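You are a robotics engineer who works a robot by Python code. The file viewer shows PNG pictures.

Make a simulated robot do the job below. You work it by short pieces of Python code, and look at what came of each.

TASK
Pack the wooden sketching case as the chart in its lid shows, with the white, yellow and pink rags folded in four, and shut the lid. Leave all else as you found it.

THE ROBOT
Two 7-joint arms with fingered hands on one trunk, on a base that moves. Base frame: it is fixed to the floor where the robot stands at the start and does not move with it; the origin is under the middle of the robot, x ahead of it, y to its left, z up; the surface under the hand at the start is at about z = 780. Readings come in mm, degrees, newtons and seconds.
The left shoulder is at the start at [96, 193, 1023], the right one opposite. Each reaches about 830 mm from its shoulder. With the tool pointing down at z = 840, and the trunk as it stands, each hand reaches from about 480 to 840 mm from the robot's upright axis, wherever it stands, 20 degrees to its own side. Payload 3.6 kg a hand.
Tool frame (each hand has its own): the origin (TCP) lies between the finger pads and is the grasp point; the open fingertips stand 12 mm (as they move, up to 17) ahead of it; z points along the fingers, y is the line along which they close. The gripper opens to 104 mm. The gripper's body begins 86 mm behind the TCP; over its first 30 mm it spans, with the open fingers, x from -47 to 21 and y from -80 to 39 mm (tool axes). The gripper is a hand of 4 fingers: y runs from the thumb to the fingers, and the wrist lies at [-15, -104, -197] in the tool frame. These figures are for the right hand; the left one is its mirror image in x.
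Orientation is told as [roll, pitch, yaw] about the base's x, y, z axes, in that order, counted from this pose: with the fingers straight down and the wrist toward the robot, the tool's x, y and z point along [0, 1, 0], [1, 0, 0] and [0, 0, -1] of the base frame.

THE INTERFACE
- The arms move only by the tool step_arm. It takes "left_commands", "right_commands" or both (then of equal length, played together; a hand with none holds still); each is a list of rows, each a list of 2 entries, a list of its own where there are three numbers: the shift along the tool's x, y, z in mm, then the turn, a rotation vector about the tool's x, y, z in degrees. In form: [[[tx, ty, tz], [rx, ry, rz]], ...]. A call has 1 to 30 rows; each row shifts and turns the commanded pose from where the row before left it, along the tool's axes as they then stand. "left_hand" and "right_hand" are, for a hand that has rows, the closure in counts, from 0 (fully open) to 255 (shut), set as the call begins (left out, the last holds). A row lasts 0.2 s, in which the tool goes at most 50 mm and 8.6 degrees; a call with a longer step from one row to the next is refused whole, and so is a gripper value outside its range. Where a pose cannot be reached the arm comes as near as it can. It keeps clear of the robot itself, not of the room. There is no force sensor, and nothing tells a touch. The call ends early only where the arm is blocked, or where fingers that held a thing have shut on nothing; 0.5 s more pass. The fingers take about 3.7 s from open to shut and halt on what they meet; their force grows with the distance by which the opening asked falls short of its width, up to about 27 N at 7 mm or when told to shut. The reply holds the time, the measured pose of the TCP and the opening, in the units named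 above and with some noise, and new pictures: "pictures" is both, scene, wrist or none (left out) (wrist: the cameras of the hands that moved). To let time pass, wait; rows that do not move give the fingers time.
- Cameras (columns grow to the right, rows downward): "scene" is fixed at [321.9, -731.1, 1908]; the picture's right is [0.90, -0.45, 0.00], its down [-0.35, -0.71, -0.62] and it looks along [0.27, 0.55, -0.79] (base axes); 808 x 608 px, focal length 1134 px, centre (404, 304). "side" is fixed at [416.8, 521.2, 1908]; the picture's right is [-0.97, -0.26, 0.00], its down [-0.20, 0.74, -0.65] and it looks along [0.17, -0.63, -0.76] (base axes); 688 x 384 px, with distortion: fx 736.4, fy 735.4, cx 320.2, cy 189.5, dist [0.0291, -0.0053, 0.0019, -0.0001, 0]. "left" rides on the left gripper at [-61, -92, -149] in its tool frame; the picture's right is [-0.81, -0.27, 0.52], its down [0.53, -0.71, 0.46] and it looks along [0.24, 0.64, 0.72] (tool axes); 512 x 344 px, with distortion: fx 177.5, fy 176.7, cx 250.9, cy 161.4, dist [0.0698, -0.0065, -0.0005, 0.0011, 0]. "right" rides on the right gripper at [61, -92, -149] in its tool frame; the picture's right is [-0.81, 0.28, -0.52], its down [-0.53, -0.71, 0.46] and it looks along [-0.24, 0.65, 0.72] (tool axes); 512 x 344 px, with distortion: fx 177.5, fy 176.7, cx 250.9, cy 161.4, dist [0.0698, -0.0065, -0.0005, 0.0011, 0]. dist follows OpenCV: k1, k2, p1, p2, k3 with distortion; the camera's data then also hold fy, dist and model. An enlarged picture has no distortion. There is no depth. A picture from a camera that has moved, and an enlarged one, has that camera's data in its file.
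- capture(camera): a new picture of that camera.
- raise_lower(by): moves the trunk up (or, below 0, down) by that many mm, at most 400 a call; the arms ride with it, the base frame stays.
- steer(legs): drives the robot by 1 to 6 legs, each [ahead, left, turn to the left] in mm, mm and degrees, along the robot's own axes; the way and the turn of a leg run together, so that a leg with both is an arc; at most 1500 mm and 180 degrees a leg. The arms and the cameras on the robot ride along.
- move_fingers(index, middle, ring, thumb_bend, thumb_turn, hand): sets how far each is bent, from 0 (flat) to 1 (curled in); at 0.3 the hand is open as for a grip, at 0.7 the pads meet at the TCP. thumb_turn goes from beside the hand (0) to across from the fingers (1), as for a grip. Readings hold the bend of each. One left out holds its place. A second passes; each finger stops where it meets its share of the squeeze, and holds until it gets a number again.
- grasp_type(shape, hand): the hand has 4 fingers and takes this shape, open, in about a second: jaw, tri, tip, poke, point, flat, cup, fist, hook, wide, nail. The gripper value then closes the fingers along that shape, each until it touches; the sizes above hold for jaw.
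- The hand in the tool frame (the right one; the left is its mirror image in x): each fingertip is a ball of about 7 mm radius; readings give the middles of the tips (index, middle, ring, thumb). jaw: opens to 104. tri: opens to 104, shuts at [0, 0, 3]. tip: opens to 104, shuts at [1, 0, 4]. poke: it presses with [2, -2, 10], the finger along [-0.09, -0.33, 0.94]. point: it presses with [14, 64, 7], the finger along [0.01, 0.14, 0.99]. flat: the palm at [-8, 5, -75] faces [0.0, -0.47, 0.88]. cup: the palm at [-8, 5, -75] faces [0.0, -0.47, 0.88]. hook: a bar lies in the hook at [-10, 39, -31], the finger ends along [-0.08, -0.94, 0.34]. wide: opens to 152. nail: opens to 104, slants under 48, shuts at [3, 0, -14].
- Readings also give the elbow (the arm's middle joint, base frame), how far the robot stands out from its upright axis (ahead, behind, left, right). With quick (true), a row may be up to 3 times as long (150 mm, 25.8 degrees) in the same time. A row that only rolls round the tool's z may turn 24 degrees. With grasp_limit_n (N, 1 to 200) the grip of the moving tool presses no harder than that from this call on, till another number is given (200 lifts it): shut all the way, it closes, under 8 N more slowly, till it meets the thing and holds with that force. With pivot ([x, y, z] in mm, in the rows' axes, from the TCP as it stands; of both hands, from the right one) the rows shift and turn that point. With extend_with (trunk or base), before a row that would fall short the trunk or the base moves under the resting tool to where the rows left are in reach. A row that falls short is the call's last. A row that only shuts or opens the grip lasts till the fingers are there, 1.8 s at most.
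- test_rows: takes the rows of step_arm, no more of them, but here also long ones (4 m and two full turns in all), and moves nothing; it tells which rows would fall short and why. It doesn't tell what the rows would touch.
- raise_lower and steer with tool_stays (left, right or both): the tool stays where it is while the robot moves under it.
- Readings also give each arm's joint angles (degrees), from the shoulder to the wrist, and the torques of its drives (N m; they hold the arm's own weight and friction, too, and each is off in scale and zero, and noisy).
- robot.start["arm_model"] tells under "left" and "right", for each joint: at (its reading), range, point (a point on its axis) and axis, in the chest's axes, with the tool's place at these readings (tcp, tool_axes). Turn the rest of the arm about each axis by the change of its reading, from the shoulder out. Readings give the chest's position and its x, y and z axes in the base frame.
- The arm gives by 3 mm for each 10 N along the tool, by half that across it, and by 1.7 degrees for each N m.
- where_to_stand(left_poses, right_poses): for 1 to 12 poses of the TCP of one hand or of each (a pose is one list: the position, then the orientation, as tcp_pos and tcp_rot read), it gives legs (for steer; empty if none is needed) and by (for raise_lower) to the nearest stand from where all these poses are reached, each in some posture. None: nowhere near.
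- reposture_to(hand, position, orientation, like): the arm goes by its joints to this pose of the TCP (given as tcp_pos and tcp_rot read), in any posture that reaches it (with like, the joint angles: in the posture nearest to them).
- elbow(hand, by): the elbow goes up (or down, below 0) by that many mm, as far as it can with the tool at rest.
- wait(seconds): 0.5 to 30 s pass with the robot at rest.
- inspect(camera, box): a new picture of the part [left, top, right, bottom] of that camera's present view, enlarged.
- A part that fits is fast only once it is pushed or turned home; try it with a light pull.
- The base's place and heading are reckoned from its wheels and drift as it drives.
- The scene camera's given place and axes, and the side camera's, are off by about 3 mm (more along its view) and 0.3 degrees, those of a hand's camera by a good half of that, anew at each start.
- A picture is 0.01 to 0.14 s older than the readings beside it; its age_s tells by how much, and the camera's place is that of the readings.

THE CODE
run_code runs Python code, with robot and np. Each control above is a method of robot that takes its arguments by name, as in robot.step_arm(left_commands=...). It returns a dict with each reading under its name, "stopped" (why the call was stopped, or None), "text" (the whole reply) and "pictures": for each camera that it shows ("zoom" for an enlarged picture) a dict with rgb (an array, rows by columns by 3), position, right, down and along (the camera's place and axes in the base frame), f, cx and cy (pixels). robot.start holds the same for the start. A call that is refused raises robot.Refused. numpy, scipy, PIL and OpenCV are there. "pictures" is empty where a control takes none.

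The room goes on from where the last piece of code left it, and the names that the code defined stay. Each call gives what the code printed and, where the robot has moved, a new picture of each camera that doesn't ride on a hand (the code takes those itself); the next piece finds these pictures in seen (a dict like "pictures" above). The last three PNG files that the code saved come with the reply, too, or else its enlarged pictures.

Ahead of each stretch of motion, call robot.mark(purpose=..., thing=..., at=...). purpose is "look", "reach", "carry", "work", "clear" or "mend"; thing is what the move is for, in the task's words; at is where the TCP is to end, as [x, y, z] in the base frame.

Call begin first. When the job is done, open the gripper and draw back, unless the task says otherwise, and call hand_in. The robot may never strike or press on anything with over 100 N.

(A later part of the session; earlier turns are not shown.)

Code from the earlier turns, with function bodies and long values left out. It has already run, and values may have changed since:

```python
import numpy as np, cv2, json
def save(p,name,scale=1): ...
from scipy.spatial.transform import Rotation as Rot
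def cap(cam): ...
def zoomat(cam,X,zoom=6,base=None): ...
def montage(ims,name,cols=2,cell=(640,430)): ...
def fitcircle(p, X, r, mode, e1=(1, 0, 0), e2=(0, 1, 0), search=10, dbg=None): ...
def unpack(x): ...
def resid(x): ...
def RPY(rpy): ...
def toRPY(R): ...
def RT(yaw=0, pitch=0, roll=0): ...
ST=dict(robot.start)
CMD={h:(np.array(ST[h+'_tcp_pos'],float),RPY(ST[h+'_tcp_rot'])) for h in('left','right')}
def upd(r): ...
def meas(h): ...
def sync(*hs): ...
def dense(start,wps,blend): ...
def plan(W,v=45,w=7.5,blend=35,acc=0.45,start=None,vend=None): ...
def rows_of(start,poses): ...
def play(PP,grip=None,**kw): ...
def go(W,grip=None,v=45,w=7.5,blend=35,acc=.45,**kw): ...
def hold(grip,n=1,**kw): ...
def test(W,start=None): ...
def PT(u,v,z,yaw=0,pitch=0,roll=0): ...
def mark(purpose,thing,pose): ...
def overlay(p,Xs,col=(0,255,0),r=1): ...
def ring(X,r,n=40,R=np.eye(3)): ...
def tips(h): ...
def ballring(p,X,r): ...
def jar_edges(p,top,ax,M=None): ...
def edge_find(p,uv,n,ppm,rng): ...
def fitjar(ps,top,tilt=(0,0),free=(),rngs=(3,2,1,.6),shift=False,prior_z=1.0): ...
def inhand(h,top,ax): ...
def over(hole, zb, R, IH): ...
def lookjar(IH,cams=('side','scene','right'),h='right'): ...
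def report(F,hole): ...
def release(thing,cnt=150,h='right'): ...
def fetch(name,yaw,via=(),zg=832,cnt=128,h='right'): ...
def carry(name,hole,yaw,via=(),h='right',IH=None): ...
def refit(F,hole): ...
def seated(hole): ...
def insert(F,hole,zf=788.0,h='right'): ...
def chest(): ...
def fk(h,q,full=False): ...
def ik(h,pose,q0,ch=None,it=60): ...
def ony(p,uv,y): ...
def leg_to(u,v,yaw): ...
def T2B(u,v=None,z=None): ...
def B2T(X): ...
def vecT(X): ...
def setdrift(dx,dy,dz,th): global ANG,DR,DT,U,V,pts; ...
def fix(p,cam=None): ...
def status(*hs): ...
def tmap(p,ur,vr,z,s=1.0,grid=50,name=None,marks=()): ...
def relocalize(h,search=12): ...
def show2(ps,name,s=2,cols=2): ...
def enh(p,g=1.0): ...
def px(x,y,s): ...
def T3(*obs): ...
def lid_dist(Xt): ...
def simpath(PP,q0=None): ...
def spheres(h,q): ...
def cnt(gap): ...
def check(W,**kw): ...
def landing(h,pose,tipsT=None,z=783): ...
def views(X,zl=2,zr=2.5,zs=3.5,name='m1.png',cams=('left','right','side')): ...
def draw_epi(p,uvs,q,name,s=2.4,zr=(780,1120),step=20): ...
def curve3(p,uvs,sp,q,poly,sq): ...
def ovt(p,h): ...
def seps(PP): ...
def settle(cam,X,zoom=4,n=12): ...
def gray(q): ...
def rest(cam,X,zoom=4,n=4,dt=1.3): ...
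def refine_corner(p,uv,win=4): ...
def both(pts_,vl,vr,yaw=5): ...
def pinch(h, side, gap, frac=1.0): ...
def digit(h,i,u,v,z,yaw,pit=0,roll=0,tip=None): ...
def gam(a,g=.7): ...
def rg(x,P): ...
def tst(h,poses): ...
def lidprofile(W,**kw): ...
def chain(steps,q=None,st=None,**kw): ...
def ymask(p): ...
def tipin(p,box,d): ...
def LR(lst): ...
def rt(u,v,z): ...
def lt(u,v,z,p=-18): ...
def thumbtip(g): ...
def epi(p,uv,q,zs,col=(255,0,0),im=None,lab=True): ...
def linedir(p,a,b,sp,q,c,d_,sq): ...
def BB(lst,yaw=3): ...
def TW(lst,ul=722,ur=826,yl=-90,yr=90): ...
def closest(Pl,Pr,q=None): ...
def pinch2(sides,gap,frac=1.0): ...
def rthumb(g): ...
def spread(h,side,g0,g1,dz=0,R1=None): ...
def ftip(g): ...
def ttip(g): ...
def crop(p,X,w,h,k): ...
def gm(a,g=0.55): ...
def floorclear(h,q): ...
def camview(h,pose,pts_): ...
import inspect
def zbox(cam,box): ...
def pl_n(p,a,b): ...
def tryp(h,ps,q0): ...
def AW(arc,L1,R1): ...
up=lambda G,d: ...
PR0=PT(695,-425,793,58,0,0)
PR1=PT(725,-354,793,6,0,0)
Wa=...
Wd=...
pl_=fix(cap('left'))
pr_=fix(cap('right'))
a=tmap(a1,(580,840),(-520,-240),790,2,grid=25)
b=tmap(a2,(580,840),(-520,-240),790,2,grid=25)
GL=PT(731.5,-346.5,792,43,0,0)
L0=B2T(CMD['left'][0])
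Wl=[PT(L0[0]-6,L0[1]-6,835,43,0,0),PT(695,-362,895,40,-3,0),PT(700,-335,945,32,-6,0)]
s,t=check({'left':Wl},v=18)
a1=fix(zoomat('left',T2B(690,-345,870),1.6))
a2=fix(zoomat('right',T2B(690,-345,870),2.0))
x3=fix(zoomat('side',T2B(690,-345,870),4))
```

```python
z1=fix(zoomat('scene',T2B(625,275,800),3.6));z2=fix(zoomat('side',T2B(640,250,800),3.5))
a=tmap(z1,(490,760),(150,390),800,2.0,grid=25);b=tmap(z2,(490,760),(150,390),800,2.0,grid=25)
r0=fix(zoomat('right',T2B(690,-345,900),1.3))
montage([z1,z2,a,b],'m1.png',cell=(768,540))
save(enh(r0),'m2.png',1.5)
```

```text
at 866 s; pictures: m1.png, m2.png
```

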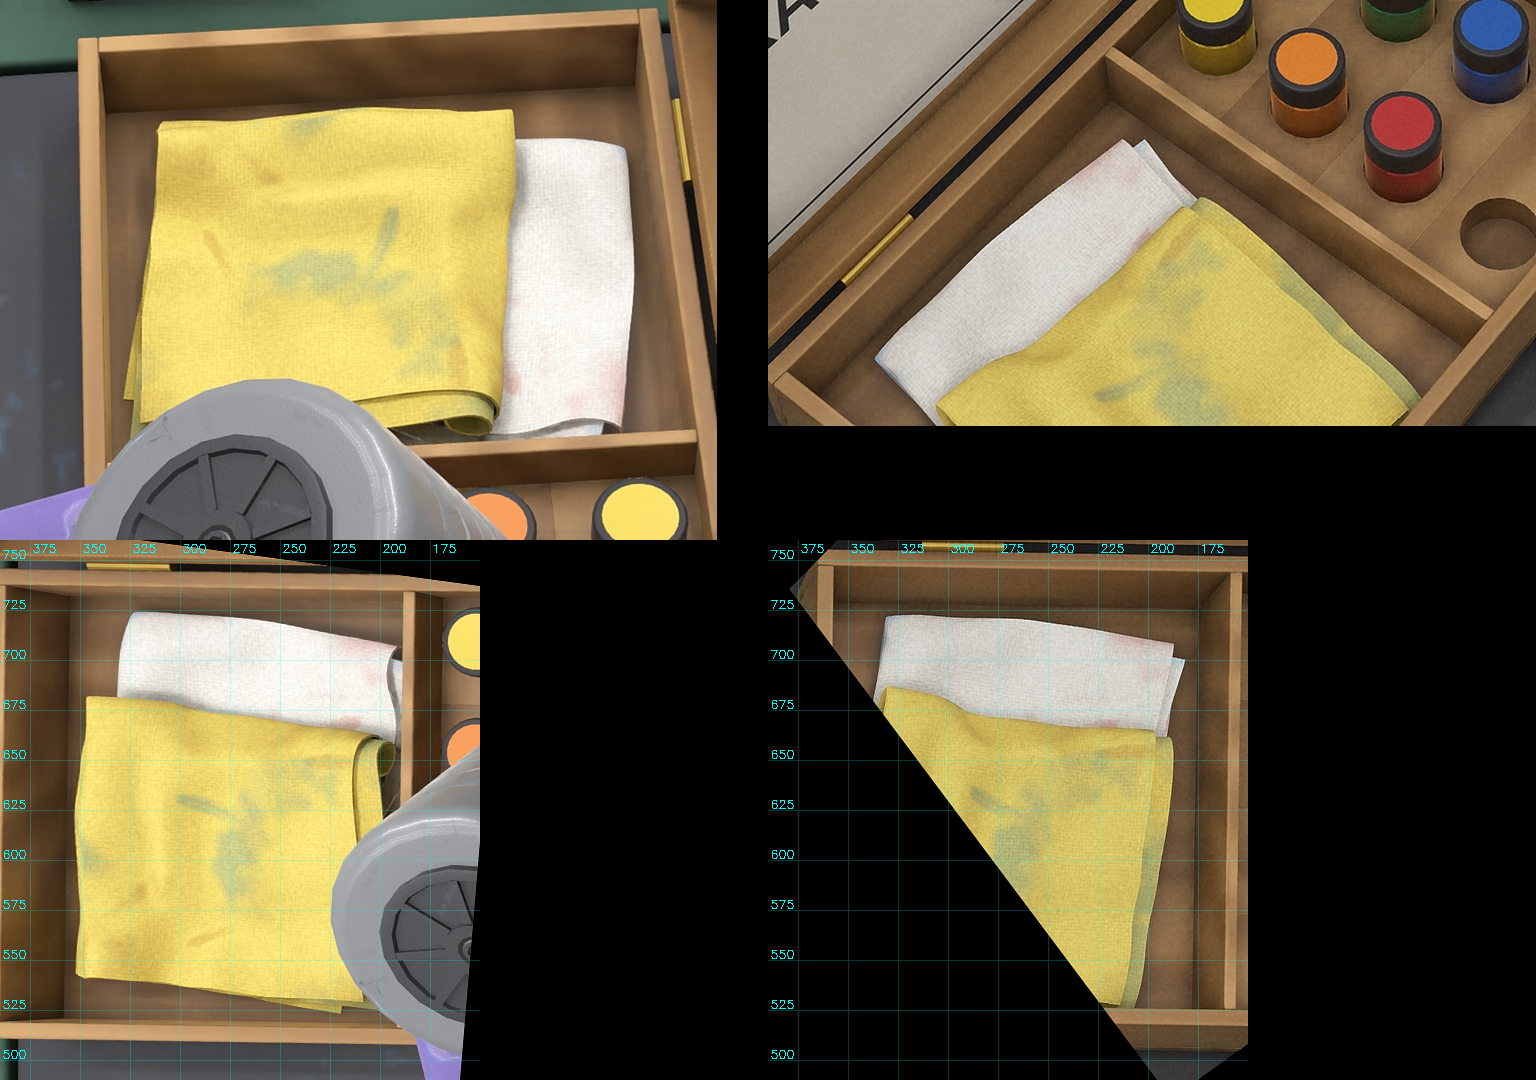

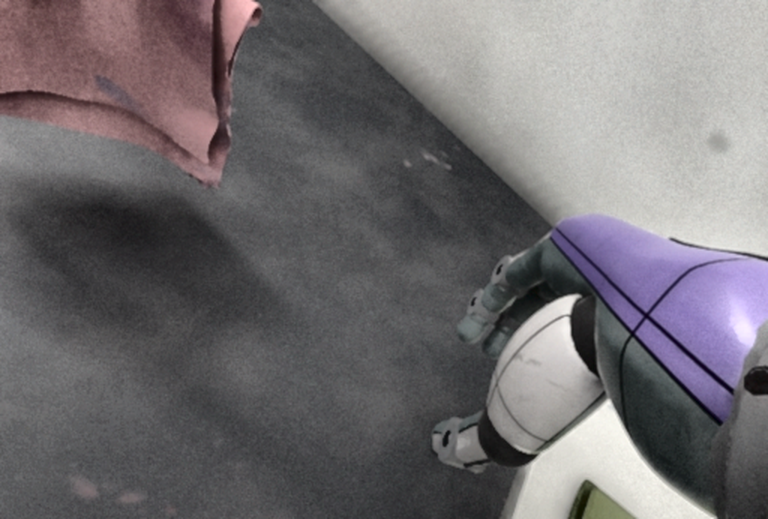

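```python
Wl=[PT(650,-70,1000,15,-3,0),PT(545,150,1000,4,0,0),PT(476,266,930,0,0,0)]
Wl2=[PT(497,268,900,0,0,0),PT(550,269,884,0,0,0),PT(610,269,874,0,0,0)]
s,t=check({'left':Wl},v=40)
chain([('a',{'left':Wl}),('b',{'left':Wl2}),('c',{'left':[PT(645,269,850),PT(670,269,824)]})])
if 'every row' in t and s['ik']<1:
    mark('carry','pink rag',PT(670,269,824))
    go({'left':Wl},v=36,acc=.25);status('left')
a1=fix(zoomat('left',T2B(490,268,860),1.4));z1=fix(zoomat('scene',T2B(520,268,860),3))
montage([enh(a1),z1],'m1.png',cell=(768,560))
```

```text
{'ik': 0, 'lid': 113, 'arms': 107, 'wall': 334, 'q': {'left': array([167., 124., -84., 112.,  92., -99., -12.])}, 'elb': {'left': array([181., 191., 929.])}} every row is in reach
a {'ik': 0, 'lid': 112, 'arms': 108, 'wall': 334, 'q': {'left': array([167., 124., -84., 112.,  92., -98., -12.])}, 'elb': {'left': array([180., 191., 929.])}}
b {'ik': 0, 'lid': 94, 'arms': 408, 'wall': 410, 'q': {'left': array([ 167.,  110., -108.,  102.,   86.,  -76.,   -7.])}, 'elb': {'left': array([244., 220., 966.])}}
c {'ik': 0, 'lid': 23, 'arms': 413, 'wall': 350, 'q': {'left': array([ 165.,  100., -122.,   94.,   88.,  -59.,   -6.])}, 'elb': {'left': array([283., 228., 993.])}}
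left T [474.3 264.4 930.4] rpy [-0.1 -0.3  0.2] err [-1.7 -1.6  0.4] [-0.2 -0.2  0.2] gap 0.0 q [146.9, 126.5, -76.4, 112.3, 99.3, -85.9, -13.4] elb [142. 184. 974.]
t 874.6 stopped None
at 877 s; pictures: scene, side, m1.png
```

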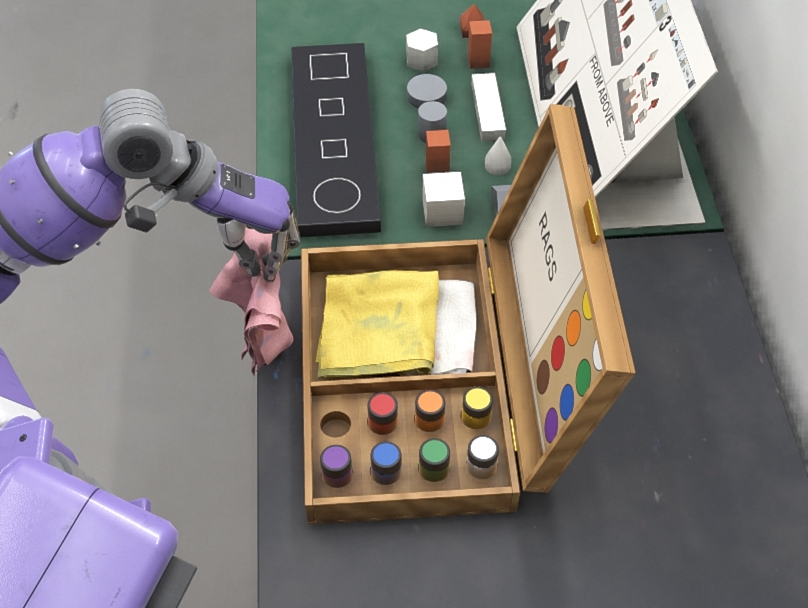

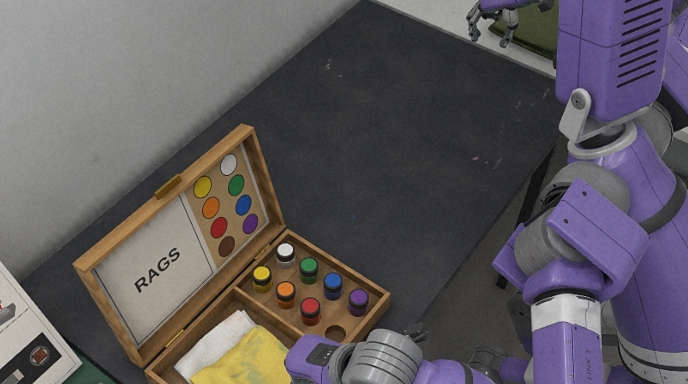

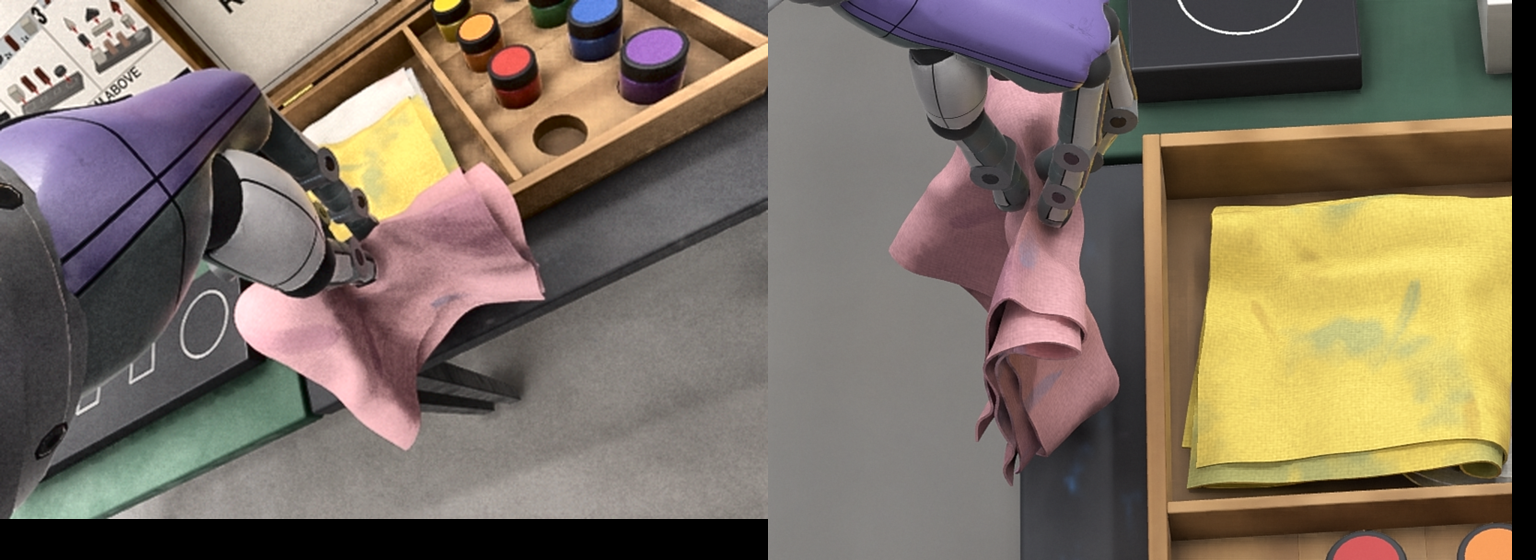

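```python
Wl2=[PT(484,268,903,0,0,0),PT(545,270,884,0,0,0),PT(592,270,876,0,0,0)]
s,t=check({'left':Wl2},v=14,blend=20)
if 'every row' in t and s['ik']<1:
    go({'left':Wl2},v=14,blend=20);status('left')
a1=fix(zoomat('left',T2B(560,268,840),1.4));z1=fix(zoomat('scene',T2B(580,268,840),3))
montage([enh(a1),z1],'m1.png',cell=(768,560))
```

```text
{'ik': 0, 'lid': 112, 'arms': 407, 'wall': 428, 'q': {'left': array([146., 111., -93., 104.,  92., -70.,  -8.])}, 'elb': {'left': array([217., 218., 994.])}} every row is in reach
left T [590.3 268.5 876.9] rpy [ 0.  -0.3  0.2] err [-1.7 -1.5  0.9] [-0.1 -0.3  0.2] gap 0.0 q [146.2, 111.7, -93.0, 104.4, 91.6, -69.5, -7.7] elb [214. 217. 993.]
t 883.5 stopped None
at 884 s; pictures: scene, side, m1.png
```

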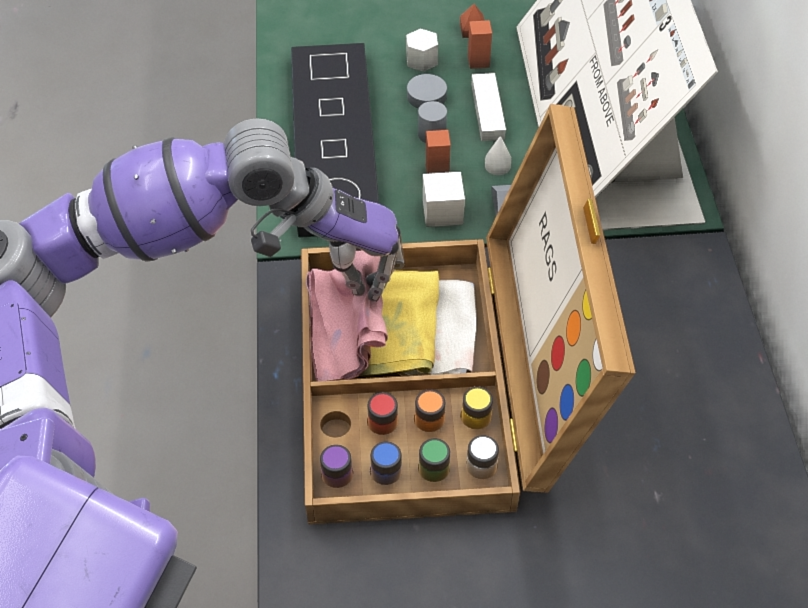

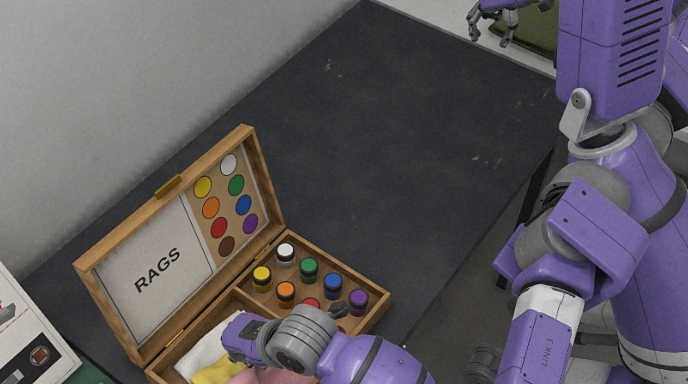

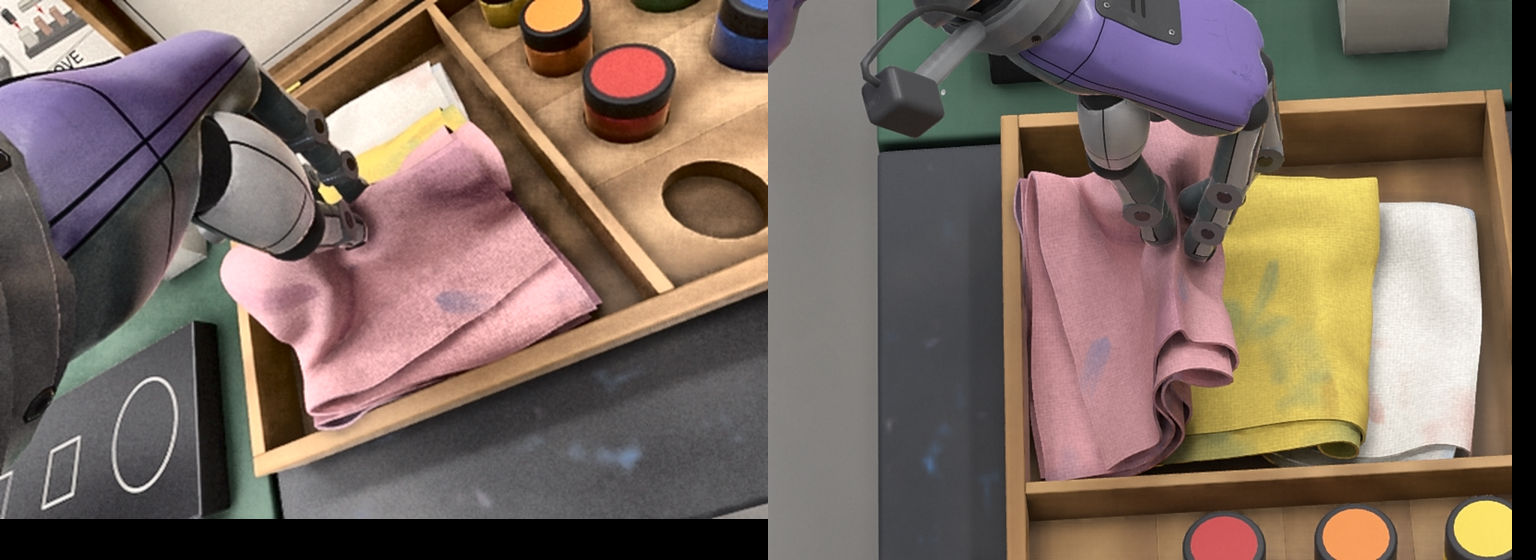

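```python
Wl3=[PT(625,270,865,0,0,0),PT(655,270,843,0,0,0),PT(668,270,823,0,0,0)]
s,t=check({'left':Wl3},v=12,blend=15)
if 'every row' in t and s['ik']<1:
    go({'left':Wl3},v=12,blend=15);status('left')
a1=fix(zoomat('left',T2B(610,268,820),1.3));z1=fix(zoomat('scene',T2B(620,268,830),3.3))
montage([enh(a1),z1],'m1.png',cell=(768,560))
```

```text
{'ik': 0, 'lid': 25, 'arms': 413, 'wall': 352, 'q': {'left': array([ 143.,   99., -104.,   94.,   92.,  -55.,   -6.])}, 'elb': {'left': array([ 280.,  229., 1012.])}} every row is in reach
left T [666.2 268.6 823.8] rpy [ 0.  -0.2  0.2] err [-1.8 -1.4  0.8] [-0.1 -0.2  0.2] gap 0.0 q [139.9, 99.3, -101.7, 94.3, 91.6, -54.5, -5.9] elb [ 277.  229. 1014.]
t 886.6 stopped None
at 887 s; pictures: scene, side, m1.png
```

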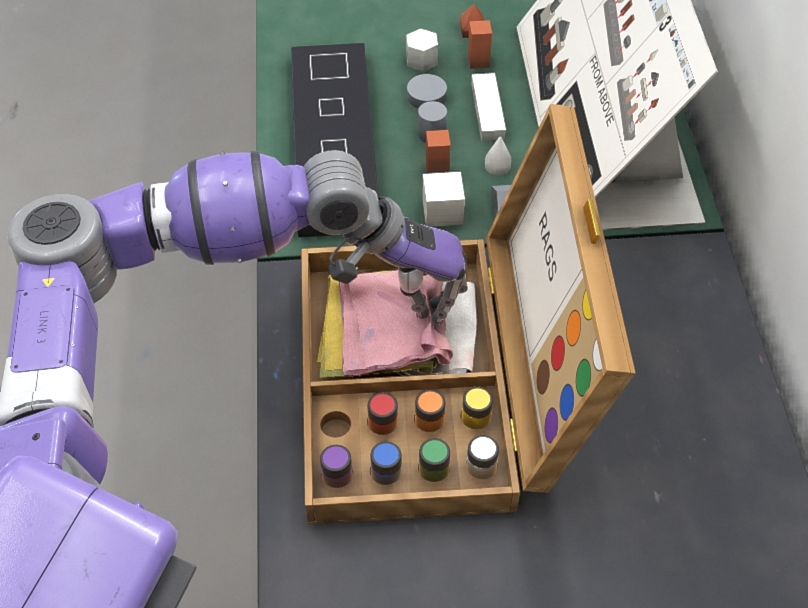

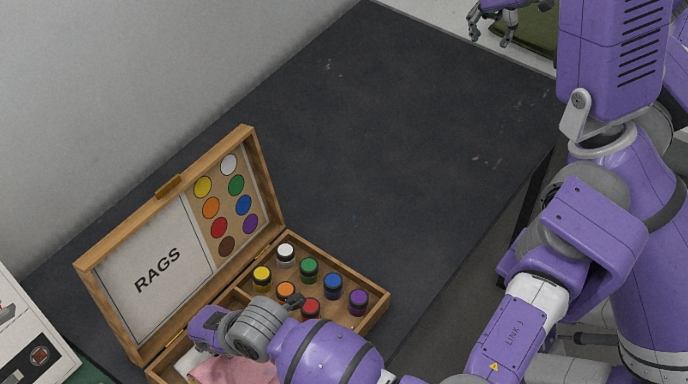

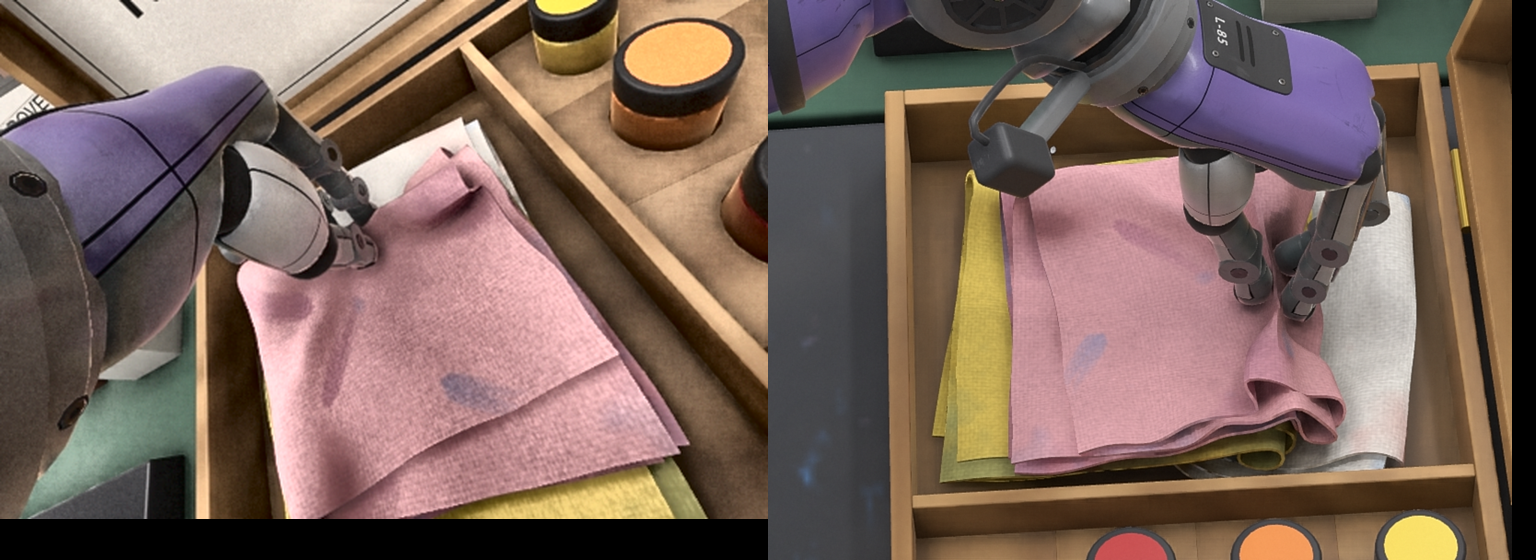

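```python
mark('clear','pink rag',PT(670,270,900))
spread('left',-1,0,28,dz=-3);print(B2T(tips('left')).round(1).tolist())
L0=B2T(CMD['left'][0])
Wl=[PT(L0[0]-2,270,850,0,0,0),PT(640,262,925,0,-5,0)]
s,t=check({'left':Wl},v=20)
go({'left':Wl},v=20);status('left')
a1=fix(zoomat('left',T2B(630,268,810),1.7));z1=fix(zoomat('scene',T2B(625,268,820),3.5));z2=fix(zoomat('side',T2B(640,250,800),3.5))
a=tmap(a1,(490,760),(150,390),812,2.0,grid=25)
montage([enh(a1),z1,z2,a],'m1.png',cell=(768,560))
```

```text
[[702.0, 260.3, 818.0], [701.3, 277.2, 818.0], [673.1, 293.3, 875.9], [657.5, 268.3, 818.0]]
{'ik': 0, 'lid': 12, 'arms': 414, 'wall': 338, 'q': {'left': array([147., 104., -89., 100.,  92., -69.,  -5.])}, 'elb': {'left': array([ 253.,  227., 1009.])}} every row is in reach
left T [637.4 260.6 925.8] rpy [ 0.2 -5.  -0.2] err [-2.6 -1.4  0.8] [ 0.2 -0.1 -0.2] gap 29.2 q [148.5, 104.3, -89.5, 100.5, 91.5, -70.3, -4.4] elb [ 253.  226. 1005.]
t 890.1 stopped None
at 890 s; pictures: scene, side, m1.png
```

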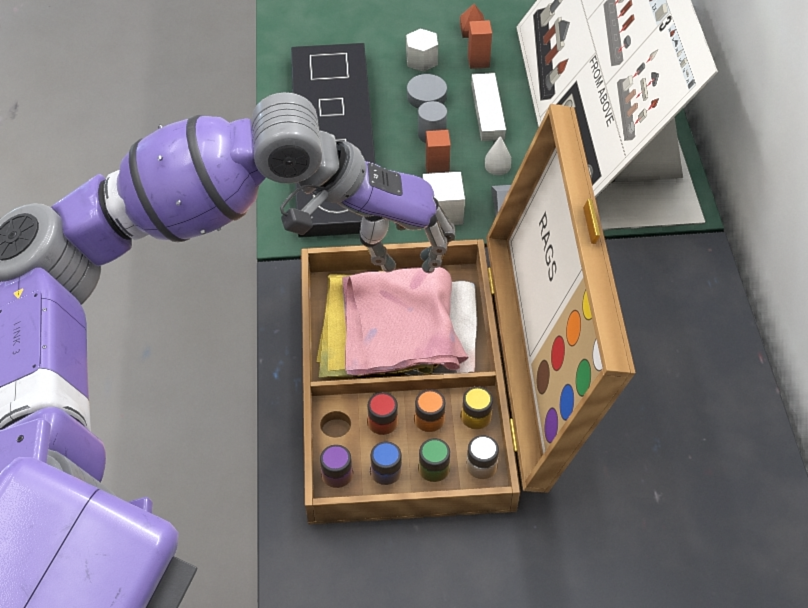

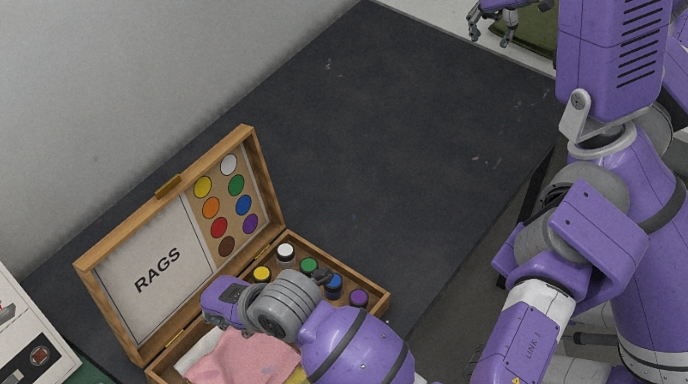

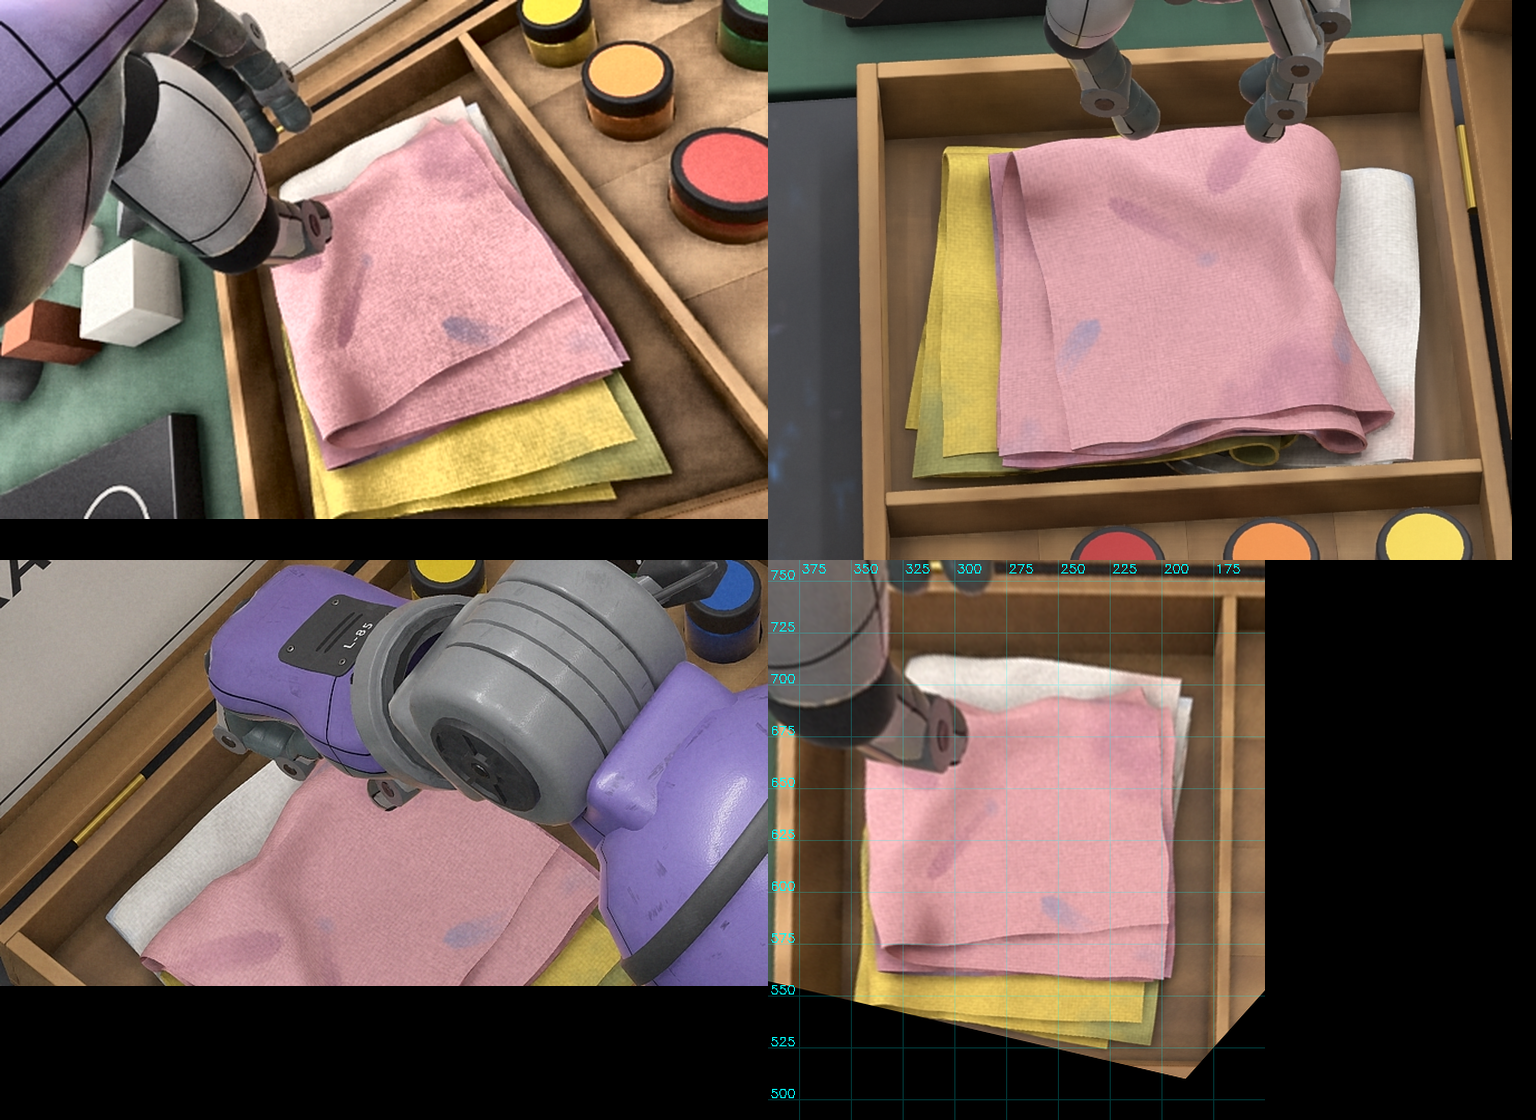

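```python
Xt=T2B(810,192,1058)
t1=fix(zoomat('scene',Xt,6));t2=fix(zoomat('side',Xt,6));t3=fix(zoomat('scene',T2B(815,15,1040),6));t4=fix(zoomat('side',T2B(815,15,1040),6))
montage([t1,t2,t3,t4],'m1.png',cell=(808,608))
t5=fix(zoomat('scene',T2B(745,15,830),6));t6=fix(zoomat('side',T2B(745,15,830),6));t7=fix(zoomat('scene',T2B(815,370,1040),6));t8=fix(zoomat('side',T2B(815,370,1040),6))
montage([t5,t6,t7,t8],'m2.png',cell=(808,608))
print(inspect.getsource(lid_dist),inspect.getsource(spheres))
print(B2T(np.array(t1['position'])),B2T(np.array(t2['position'])))
```

```text
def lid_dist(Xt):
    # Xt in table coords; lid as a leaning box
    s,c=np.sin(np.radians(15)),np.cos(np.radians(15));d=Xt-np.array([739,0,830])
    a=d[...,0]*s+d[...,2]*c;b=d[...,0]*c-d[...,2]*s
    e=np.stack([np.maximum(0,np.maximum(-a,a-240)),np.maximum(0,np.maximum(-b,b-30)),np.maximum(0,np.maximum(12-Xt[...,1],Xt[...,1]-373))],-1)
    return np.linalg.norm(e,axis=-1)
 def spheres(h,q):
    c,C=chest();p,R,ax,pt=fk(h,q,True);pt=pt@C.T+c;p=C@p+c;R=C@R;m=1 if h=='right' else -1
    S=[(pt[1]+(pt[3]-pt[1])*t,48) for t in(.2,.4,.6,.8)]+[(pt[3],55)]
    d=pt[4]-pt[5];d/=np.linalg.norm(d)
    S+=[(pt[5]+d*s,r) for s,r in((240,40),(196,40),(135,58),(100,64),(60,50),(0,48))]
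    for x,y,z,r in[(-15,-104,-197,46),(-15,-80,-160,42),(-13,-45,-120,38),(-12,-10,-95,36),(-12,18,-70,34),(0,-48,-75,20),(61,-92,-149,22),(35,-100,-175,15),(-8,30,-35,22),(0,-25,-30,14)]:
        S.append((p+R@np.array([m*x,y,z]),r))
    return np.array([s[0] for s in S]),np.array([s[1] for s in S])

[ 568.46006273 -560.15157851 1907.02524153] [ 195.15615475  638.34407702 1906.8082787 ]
at 890 s; pictures: m1.png, m2.png
```

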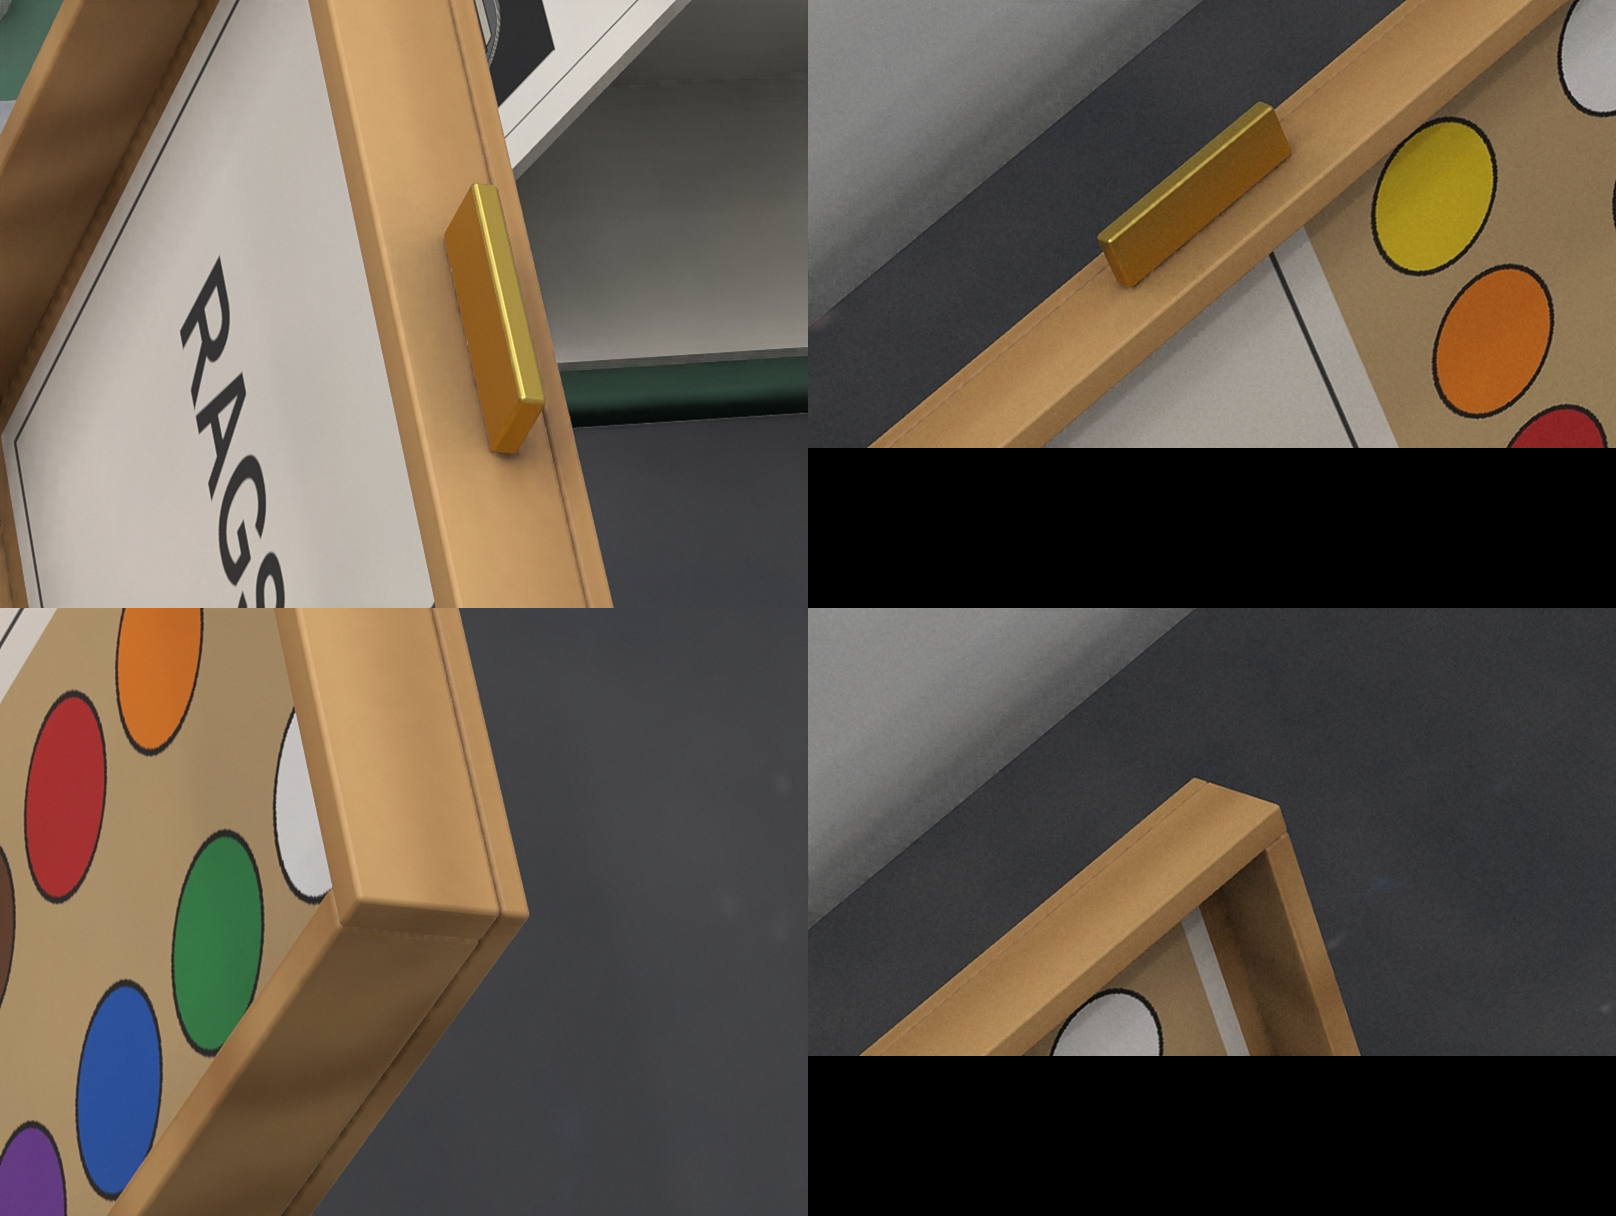

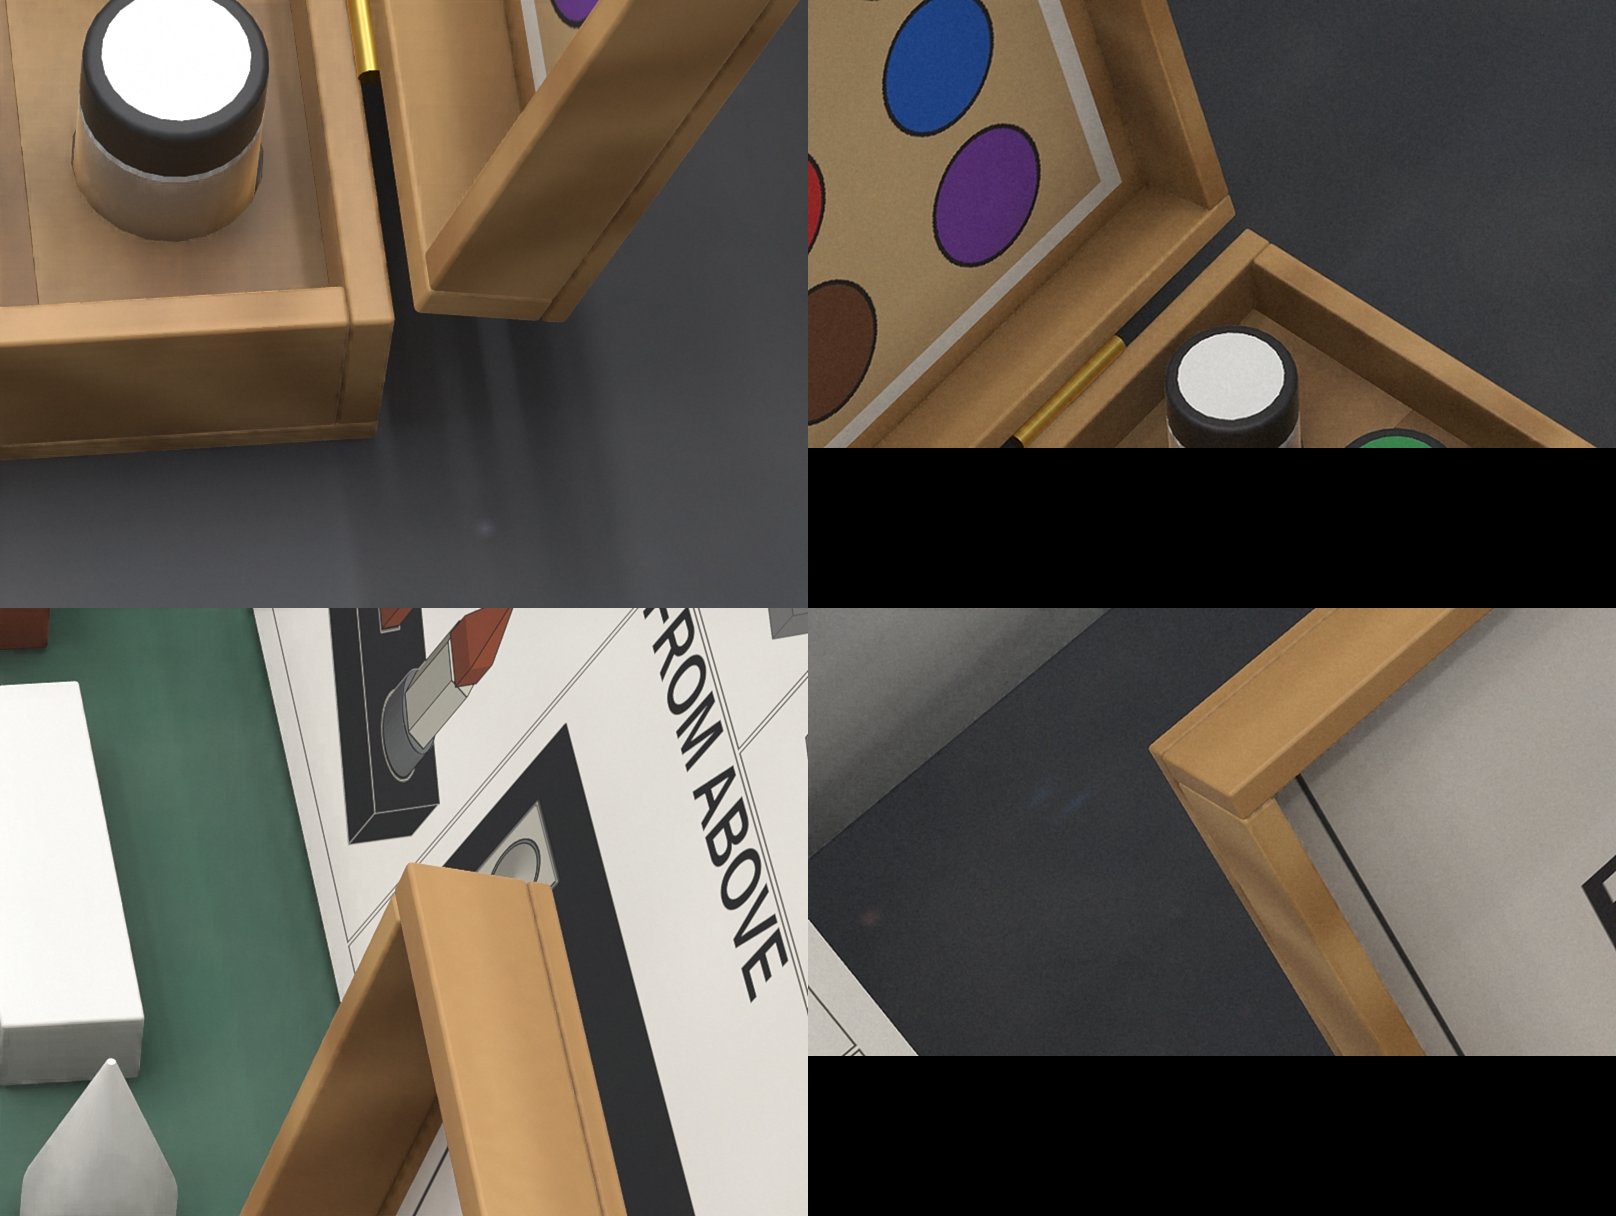

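```python
ss=808/688
def TT(n,a,pa,b,pb):
    print(n,end=' ');return B2T(T3((a,px(*pa,1.0)),(b,px(*pb,ss))))
tLT=TT('tab LT',t1,(474,184),t2,(302,241));tRT=TT('tab RT',t1,(521,401),t2,(465,108))
tLB=TT('tab LB',t1,(444,236),t2,(323,288));tRB=TT('tab RB',t1,(492,451),t2,(483,152))
tLTb=TT('tab LTb',t1,(495,186),t2,(291,236));tRTb=TT('tab RTb',t1,(543,403),t2,(455,102))
lRF=TT('lid RF',t3,(359,291),t4,(471,197));lRB=TT('lid RB',t3,(528,306),t4,(387,170))
lLF=TT('lid LF',t7,(410,255),t8,(424,189));lLB=TT('lid LB',t7,(551,276),t8,(343,140))
lB=TT('lid bottom',t5,(416,311),t6,(427,214));cR=TT('case rear',t5,(393,321),t6,(439,229));hp=TT('pin',t5,(369,72),t6,(312,340))
d=lRF-lB;print(np.linalg.norm(d),np.degrees(np.arctan2(d[0],d[2])),np.degrees(np.arctan2((lLF-lRF)[0],(lLF-lRF)[1])))
```

```text
tab LT [ 817.5  215.1 1060.9] [0.1, 0.1]
tab RT [ 816.5  166.2 1060.4] [0.1, 0.1]
tab LB [ 814.   215.3 1047.9] [0.1, 0.1]
tab RB [ 813.3  166.3 1048. ] [0.2, 0.2]
tab LTb [ 821.2  215.  1060. ] [0.0, 0.0]
tab RTb [ 820.1  165.8 1059.8] [0.0, 0.0]
lid RF [ 799.    11.8 1050.3] [0.1, 0.1]
lid RB [ 826.1   11.6 1043.2] [0.0, 0.0]
lid LF [ 804.6  370.1 1050.3] [0.3, 0.3]
lid LB [ 831.8  369.7 1043.4] [0.3, 0.3]
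lid bottom [740.   13.1 829.4] [0.0, 0.0]
case rear [736.1  13.2 826.1] [0.0, 0.0]
pin [738.6  62.6 828.9] [0.1, 0.1]
228.71968250857245 14.947750068436836 0.9012705669689131
at 890 s; pictures: none, as the robot has not moved
```

```python
def lidpose(th,pit,rad=241.0,roll=0,v_=190.5,off=(0,-2,4),dn=0):
    t=np.radians(th);er=np.array([-np.cos(t),0,np.sin(t)]);en=np.array([np.sin(t),0,np.cos(t)])
    Hh=np.array([738.5+(v_-13)*0.0157,v_,827.0]);d=rad*er+(14.6+dn)*en
    X=Hh+np.array([d[0],-d[0]*0.0157,d[2]])
    R=RT(-0.9,pit,0)@Rot.from_euler('y',roll,degrees=True).as_matrix()
    return (T2B(*X)-R@np.array(off,float),R)
print(B2T(lidpose(105,0,rad=239,off=(0,0,0))[0]),(tLT+tRT+tLB+tRB)/4)
for p0,p1 in((0,-72),(5,-80),(0,-65)):
  for rl in(0,10,-10):
    ths=np.linspace(105,0,8)
    W={'left':[PT(720,215,1090,0,-3,0),PT(815,192,1105,0,p0,0)]+[lidpose(t_,p0+(p1-p0)*(105-t_)/105,roll=rl) for t_ in ths]}
    s=simpath(plan(W,v=30));print(p0,p1,rl,s,floorclear('left',s['q']['left']))
print(test({'left':[W['left'][i] for i in range(len(W['left']))]}))
print(vecT(lidpose(105,0,roll=10)[1][:,2]))
```

```text
[ 817.24701884  189.30742378 1054.07751442] [ 815.34565358  190.69814686 1054.27797409]
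0 -72 0 {'ik': np.float64(83.9), 'lid': 22, 'arms': 395, 'wall': 205, 'q': {'left': array([ 160.,  145., -119.,  103.,  162.,  -52.,  -98.])}, 'elb': {'left': array([105., 116., 878.])}} [(-4, 20), (26, 15), (28, 19)]
0 -72 10 {'ik': np.float64(10.5), 'lid': 23, 'arms': 395, 'wall': 205, 'q': {'left': array([  69.,  111., -117.,  123.,   85.,  102.,  -18.])}, 'elb': {'left': array([ 240.,  217., 1091.])}} [(30, 20), (32, 19), (35, 16)]
0 -72 -10 {'ik': np.float64(63.8), 'lid': 20, 'arms': 394, 'wall': 205, 'q': {'left': array([ 165.,  145., -120.,   97.,  162.,  -63.,  -96.])}, 'elb': {'left': array([118., 116., 862.])}} [(6, 20), (26, 15), (26, 19)]
5 -80 0 {'ik': np.float64(96.8), 'lid': 21, 'arms': 394, 'wall': 198, 'q': {'left': array([ 168.,  145., -120.,   95.,  162.,  -62., -101.])}, 'elb': {'left': array([126., 116., 853.])}} [(-3, 20), (26, 15), (29, 19)]
5 -80 10 {'ik': np.float64(11.8), 'lid': 22, 'arms': 395, 'wall': 198, 'q': {'left': array([ 113.,  120., -145.,  118.,   72.,   89.,  -14.])}, 'elb': {'left': array([ 153.,  194., 1033.])}} [(25, 16), (29, 20), (33, 19)]
5 -80 -10 {'ik': np.float64(76.8), 'lid': 19, 'arms': 394, 'wall': 199, 'q': {'left': array([ 168.,  145., -120.,   94.,  162.,  -67.,  -98.])}, 'elb': {'left': array([126., 116., 853.])}} [(7, 20), (28, 19), (29, 15)]
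0 -65 0 {'ik': np.float64(71.3), 'lid': 22, 'arms': 395, 'wall': 202, 'q': {'left': array([ 152.,  145., -117.,  110.,  162.,  -43.,  -96.])}, 'elb': {'left': array([ 86., 116., 908.])}} [(-2, 20), (28, 19), (29, 15)]
0 -65 10 {'ik': np.float64(87.1), 'lid': 23, 'arms': 395, 'wall': 202, 'q': {'left': array([ 145.,  145., -116.,  122.,  162.,  -21.,  -98.])}, 'elb': {'left': array([ 73., 117., 938.])}} [(-3, 20), (29, 16), (34, 19)]
0 -65 -10 {'ik': np.float64(52.9), 'lid': 21, 'arms': 395, 'wall': 202, 'q': {'left': array([ 158.,  145., -118.,  103.,  162.,  -55.,  -93.])}, 'elb': {'left': array([ 98., 116., 888.])}} [(8, 20), (28, 19), (30, 15)]
every row is in reach
left fingertips at the last pose, as now bent (base frame): [[536.0, -13.0, 863.0], [545.0, 1.0, 862.0], [497.0, 49.0, 860.0], [523.0, 1.0, 824.0]]
[ 0.00272755  0.17362676 -0.98480775]
at 890 s; pictures: scene, side
```

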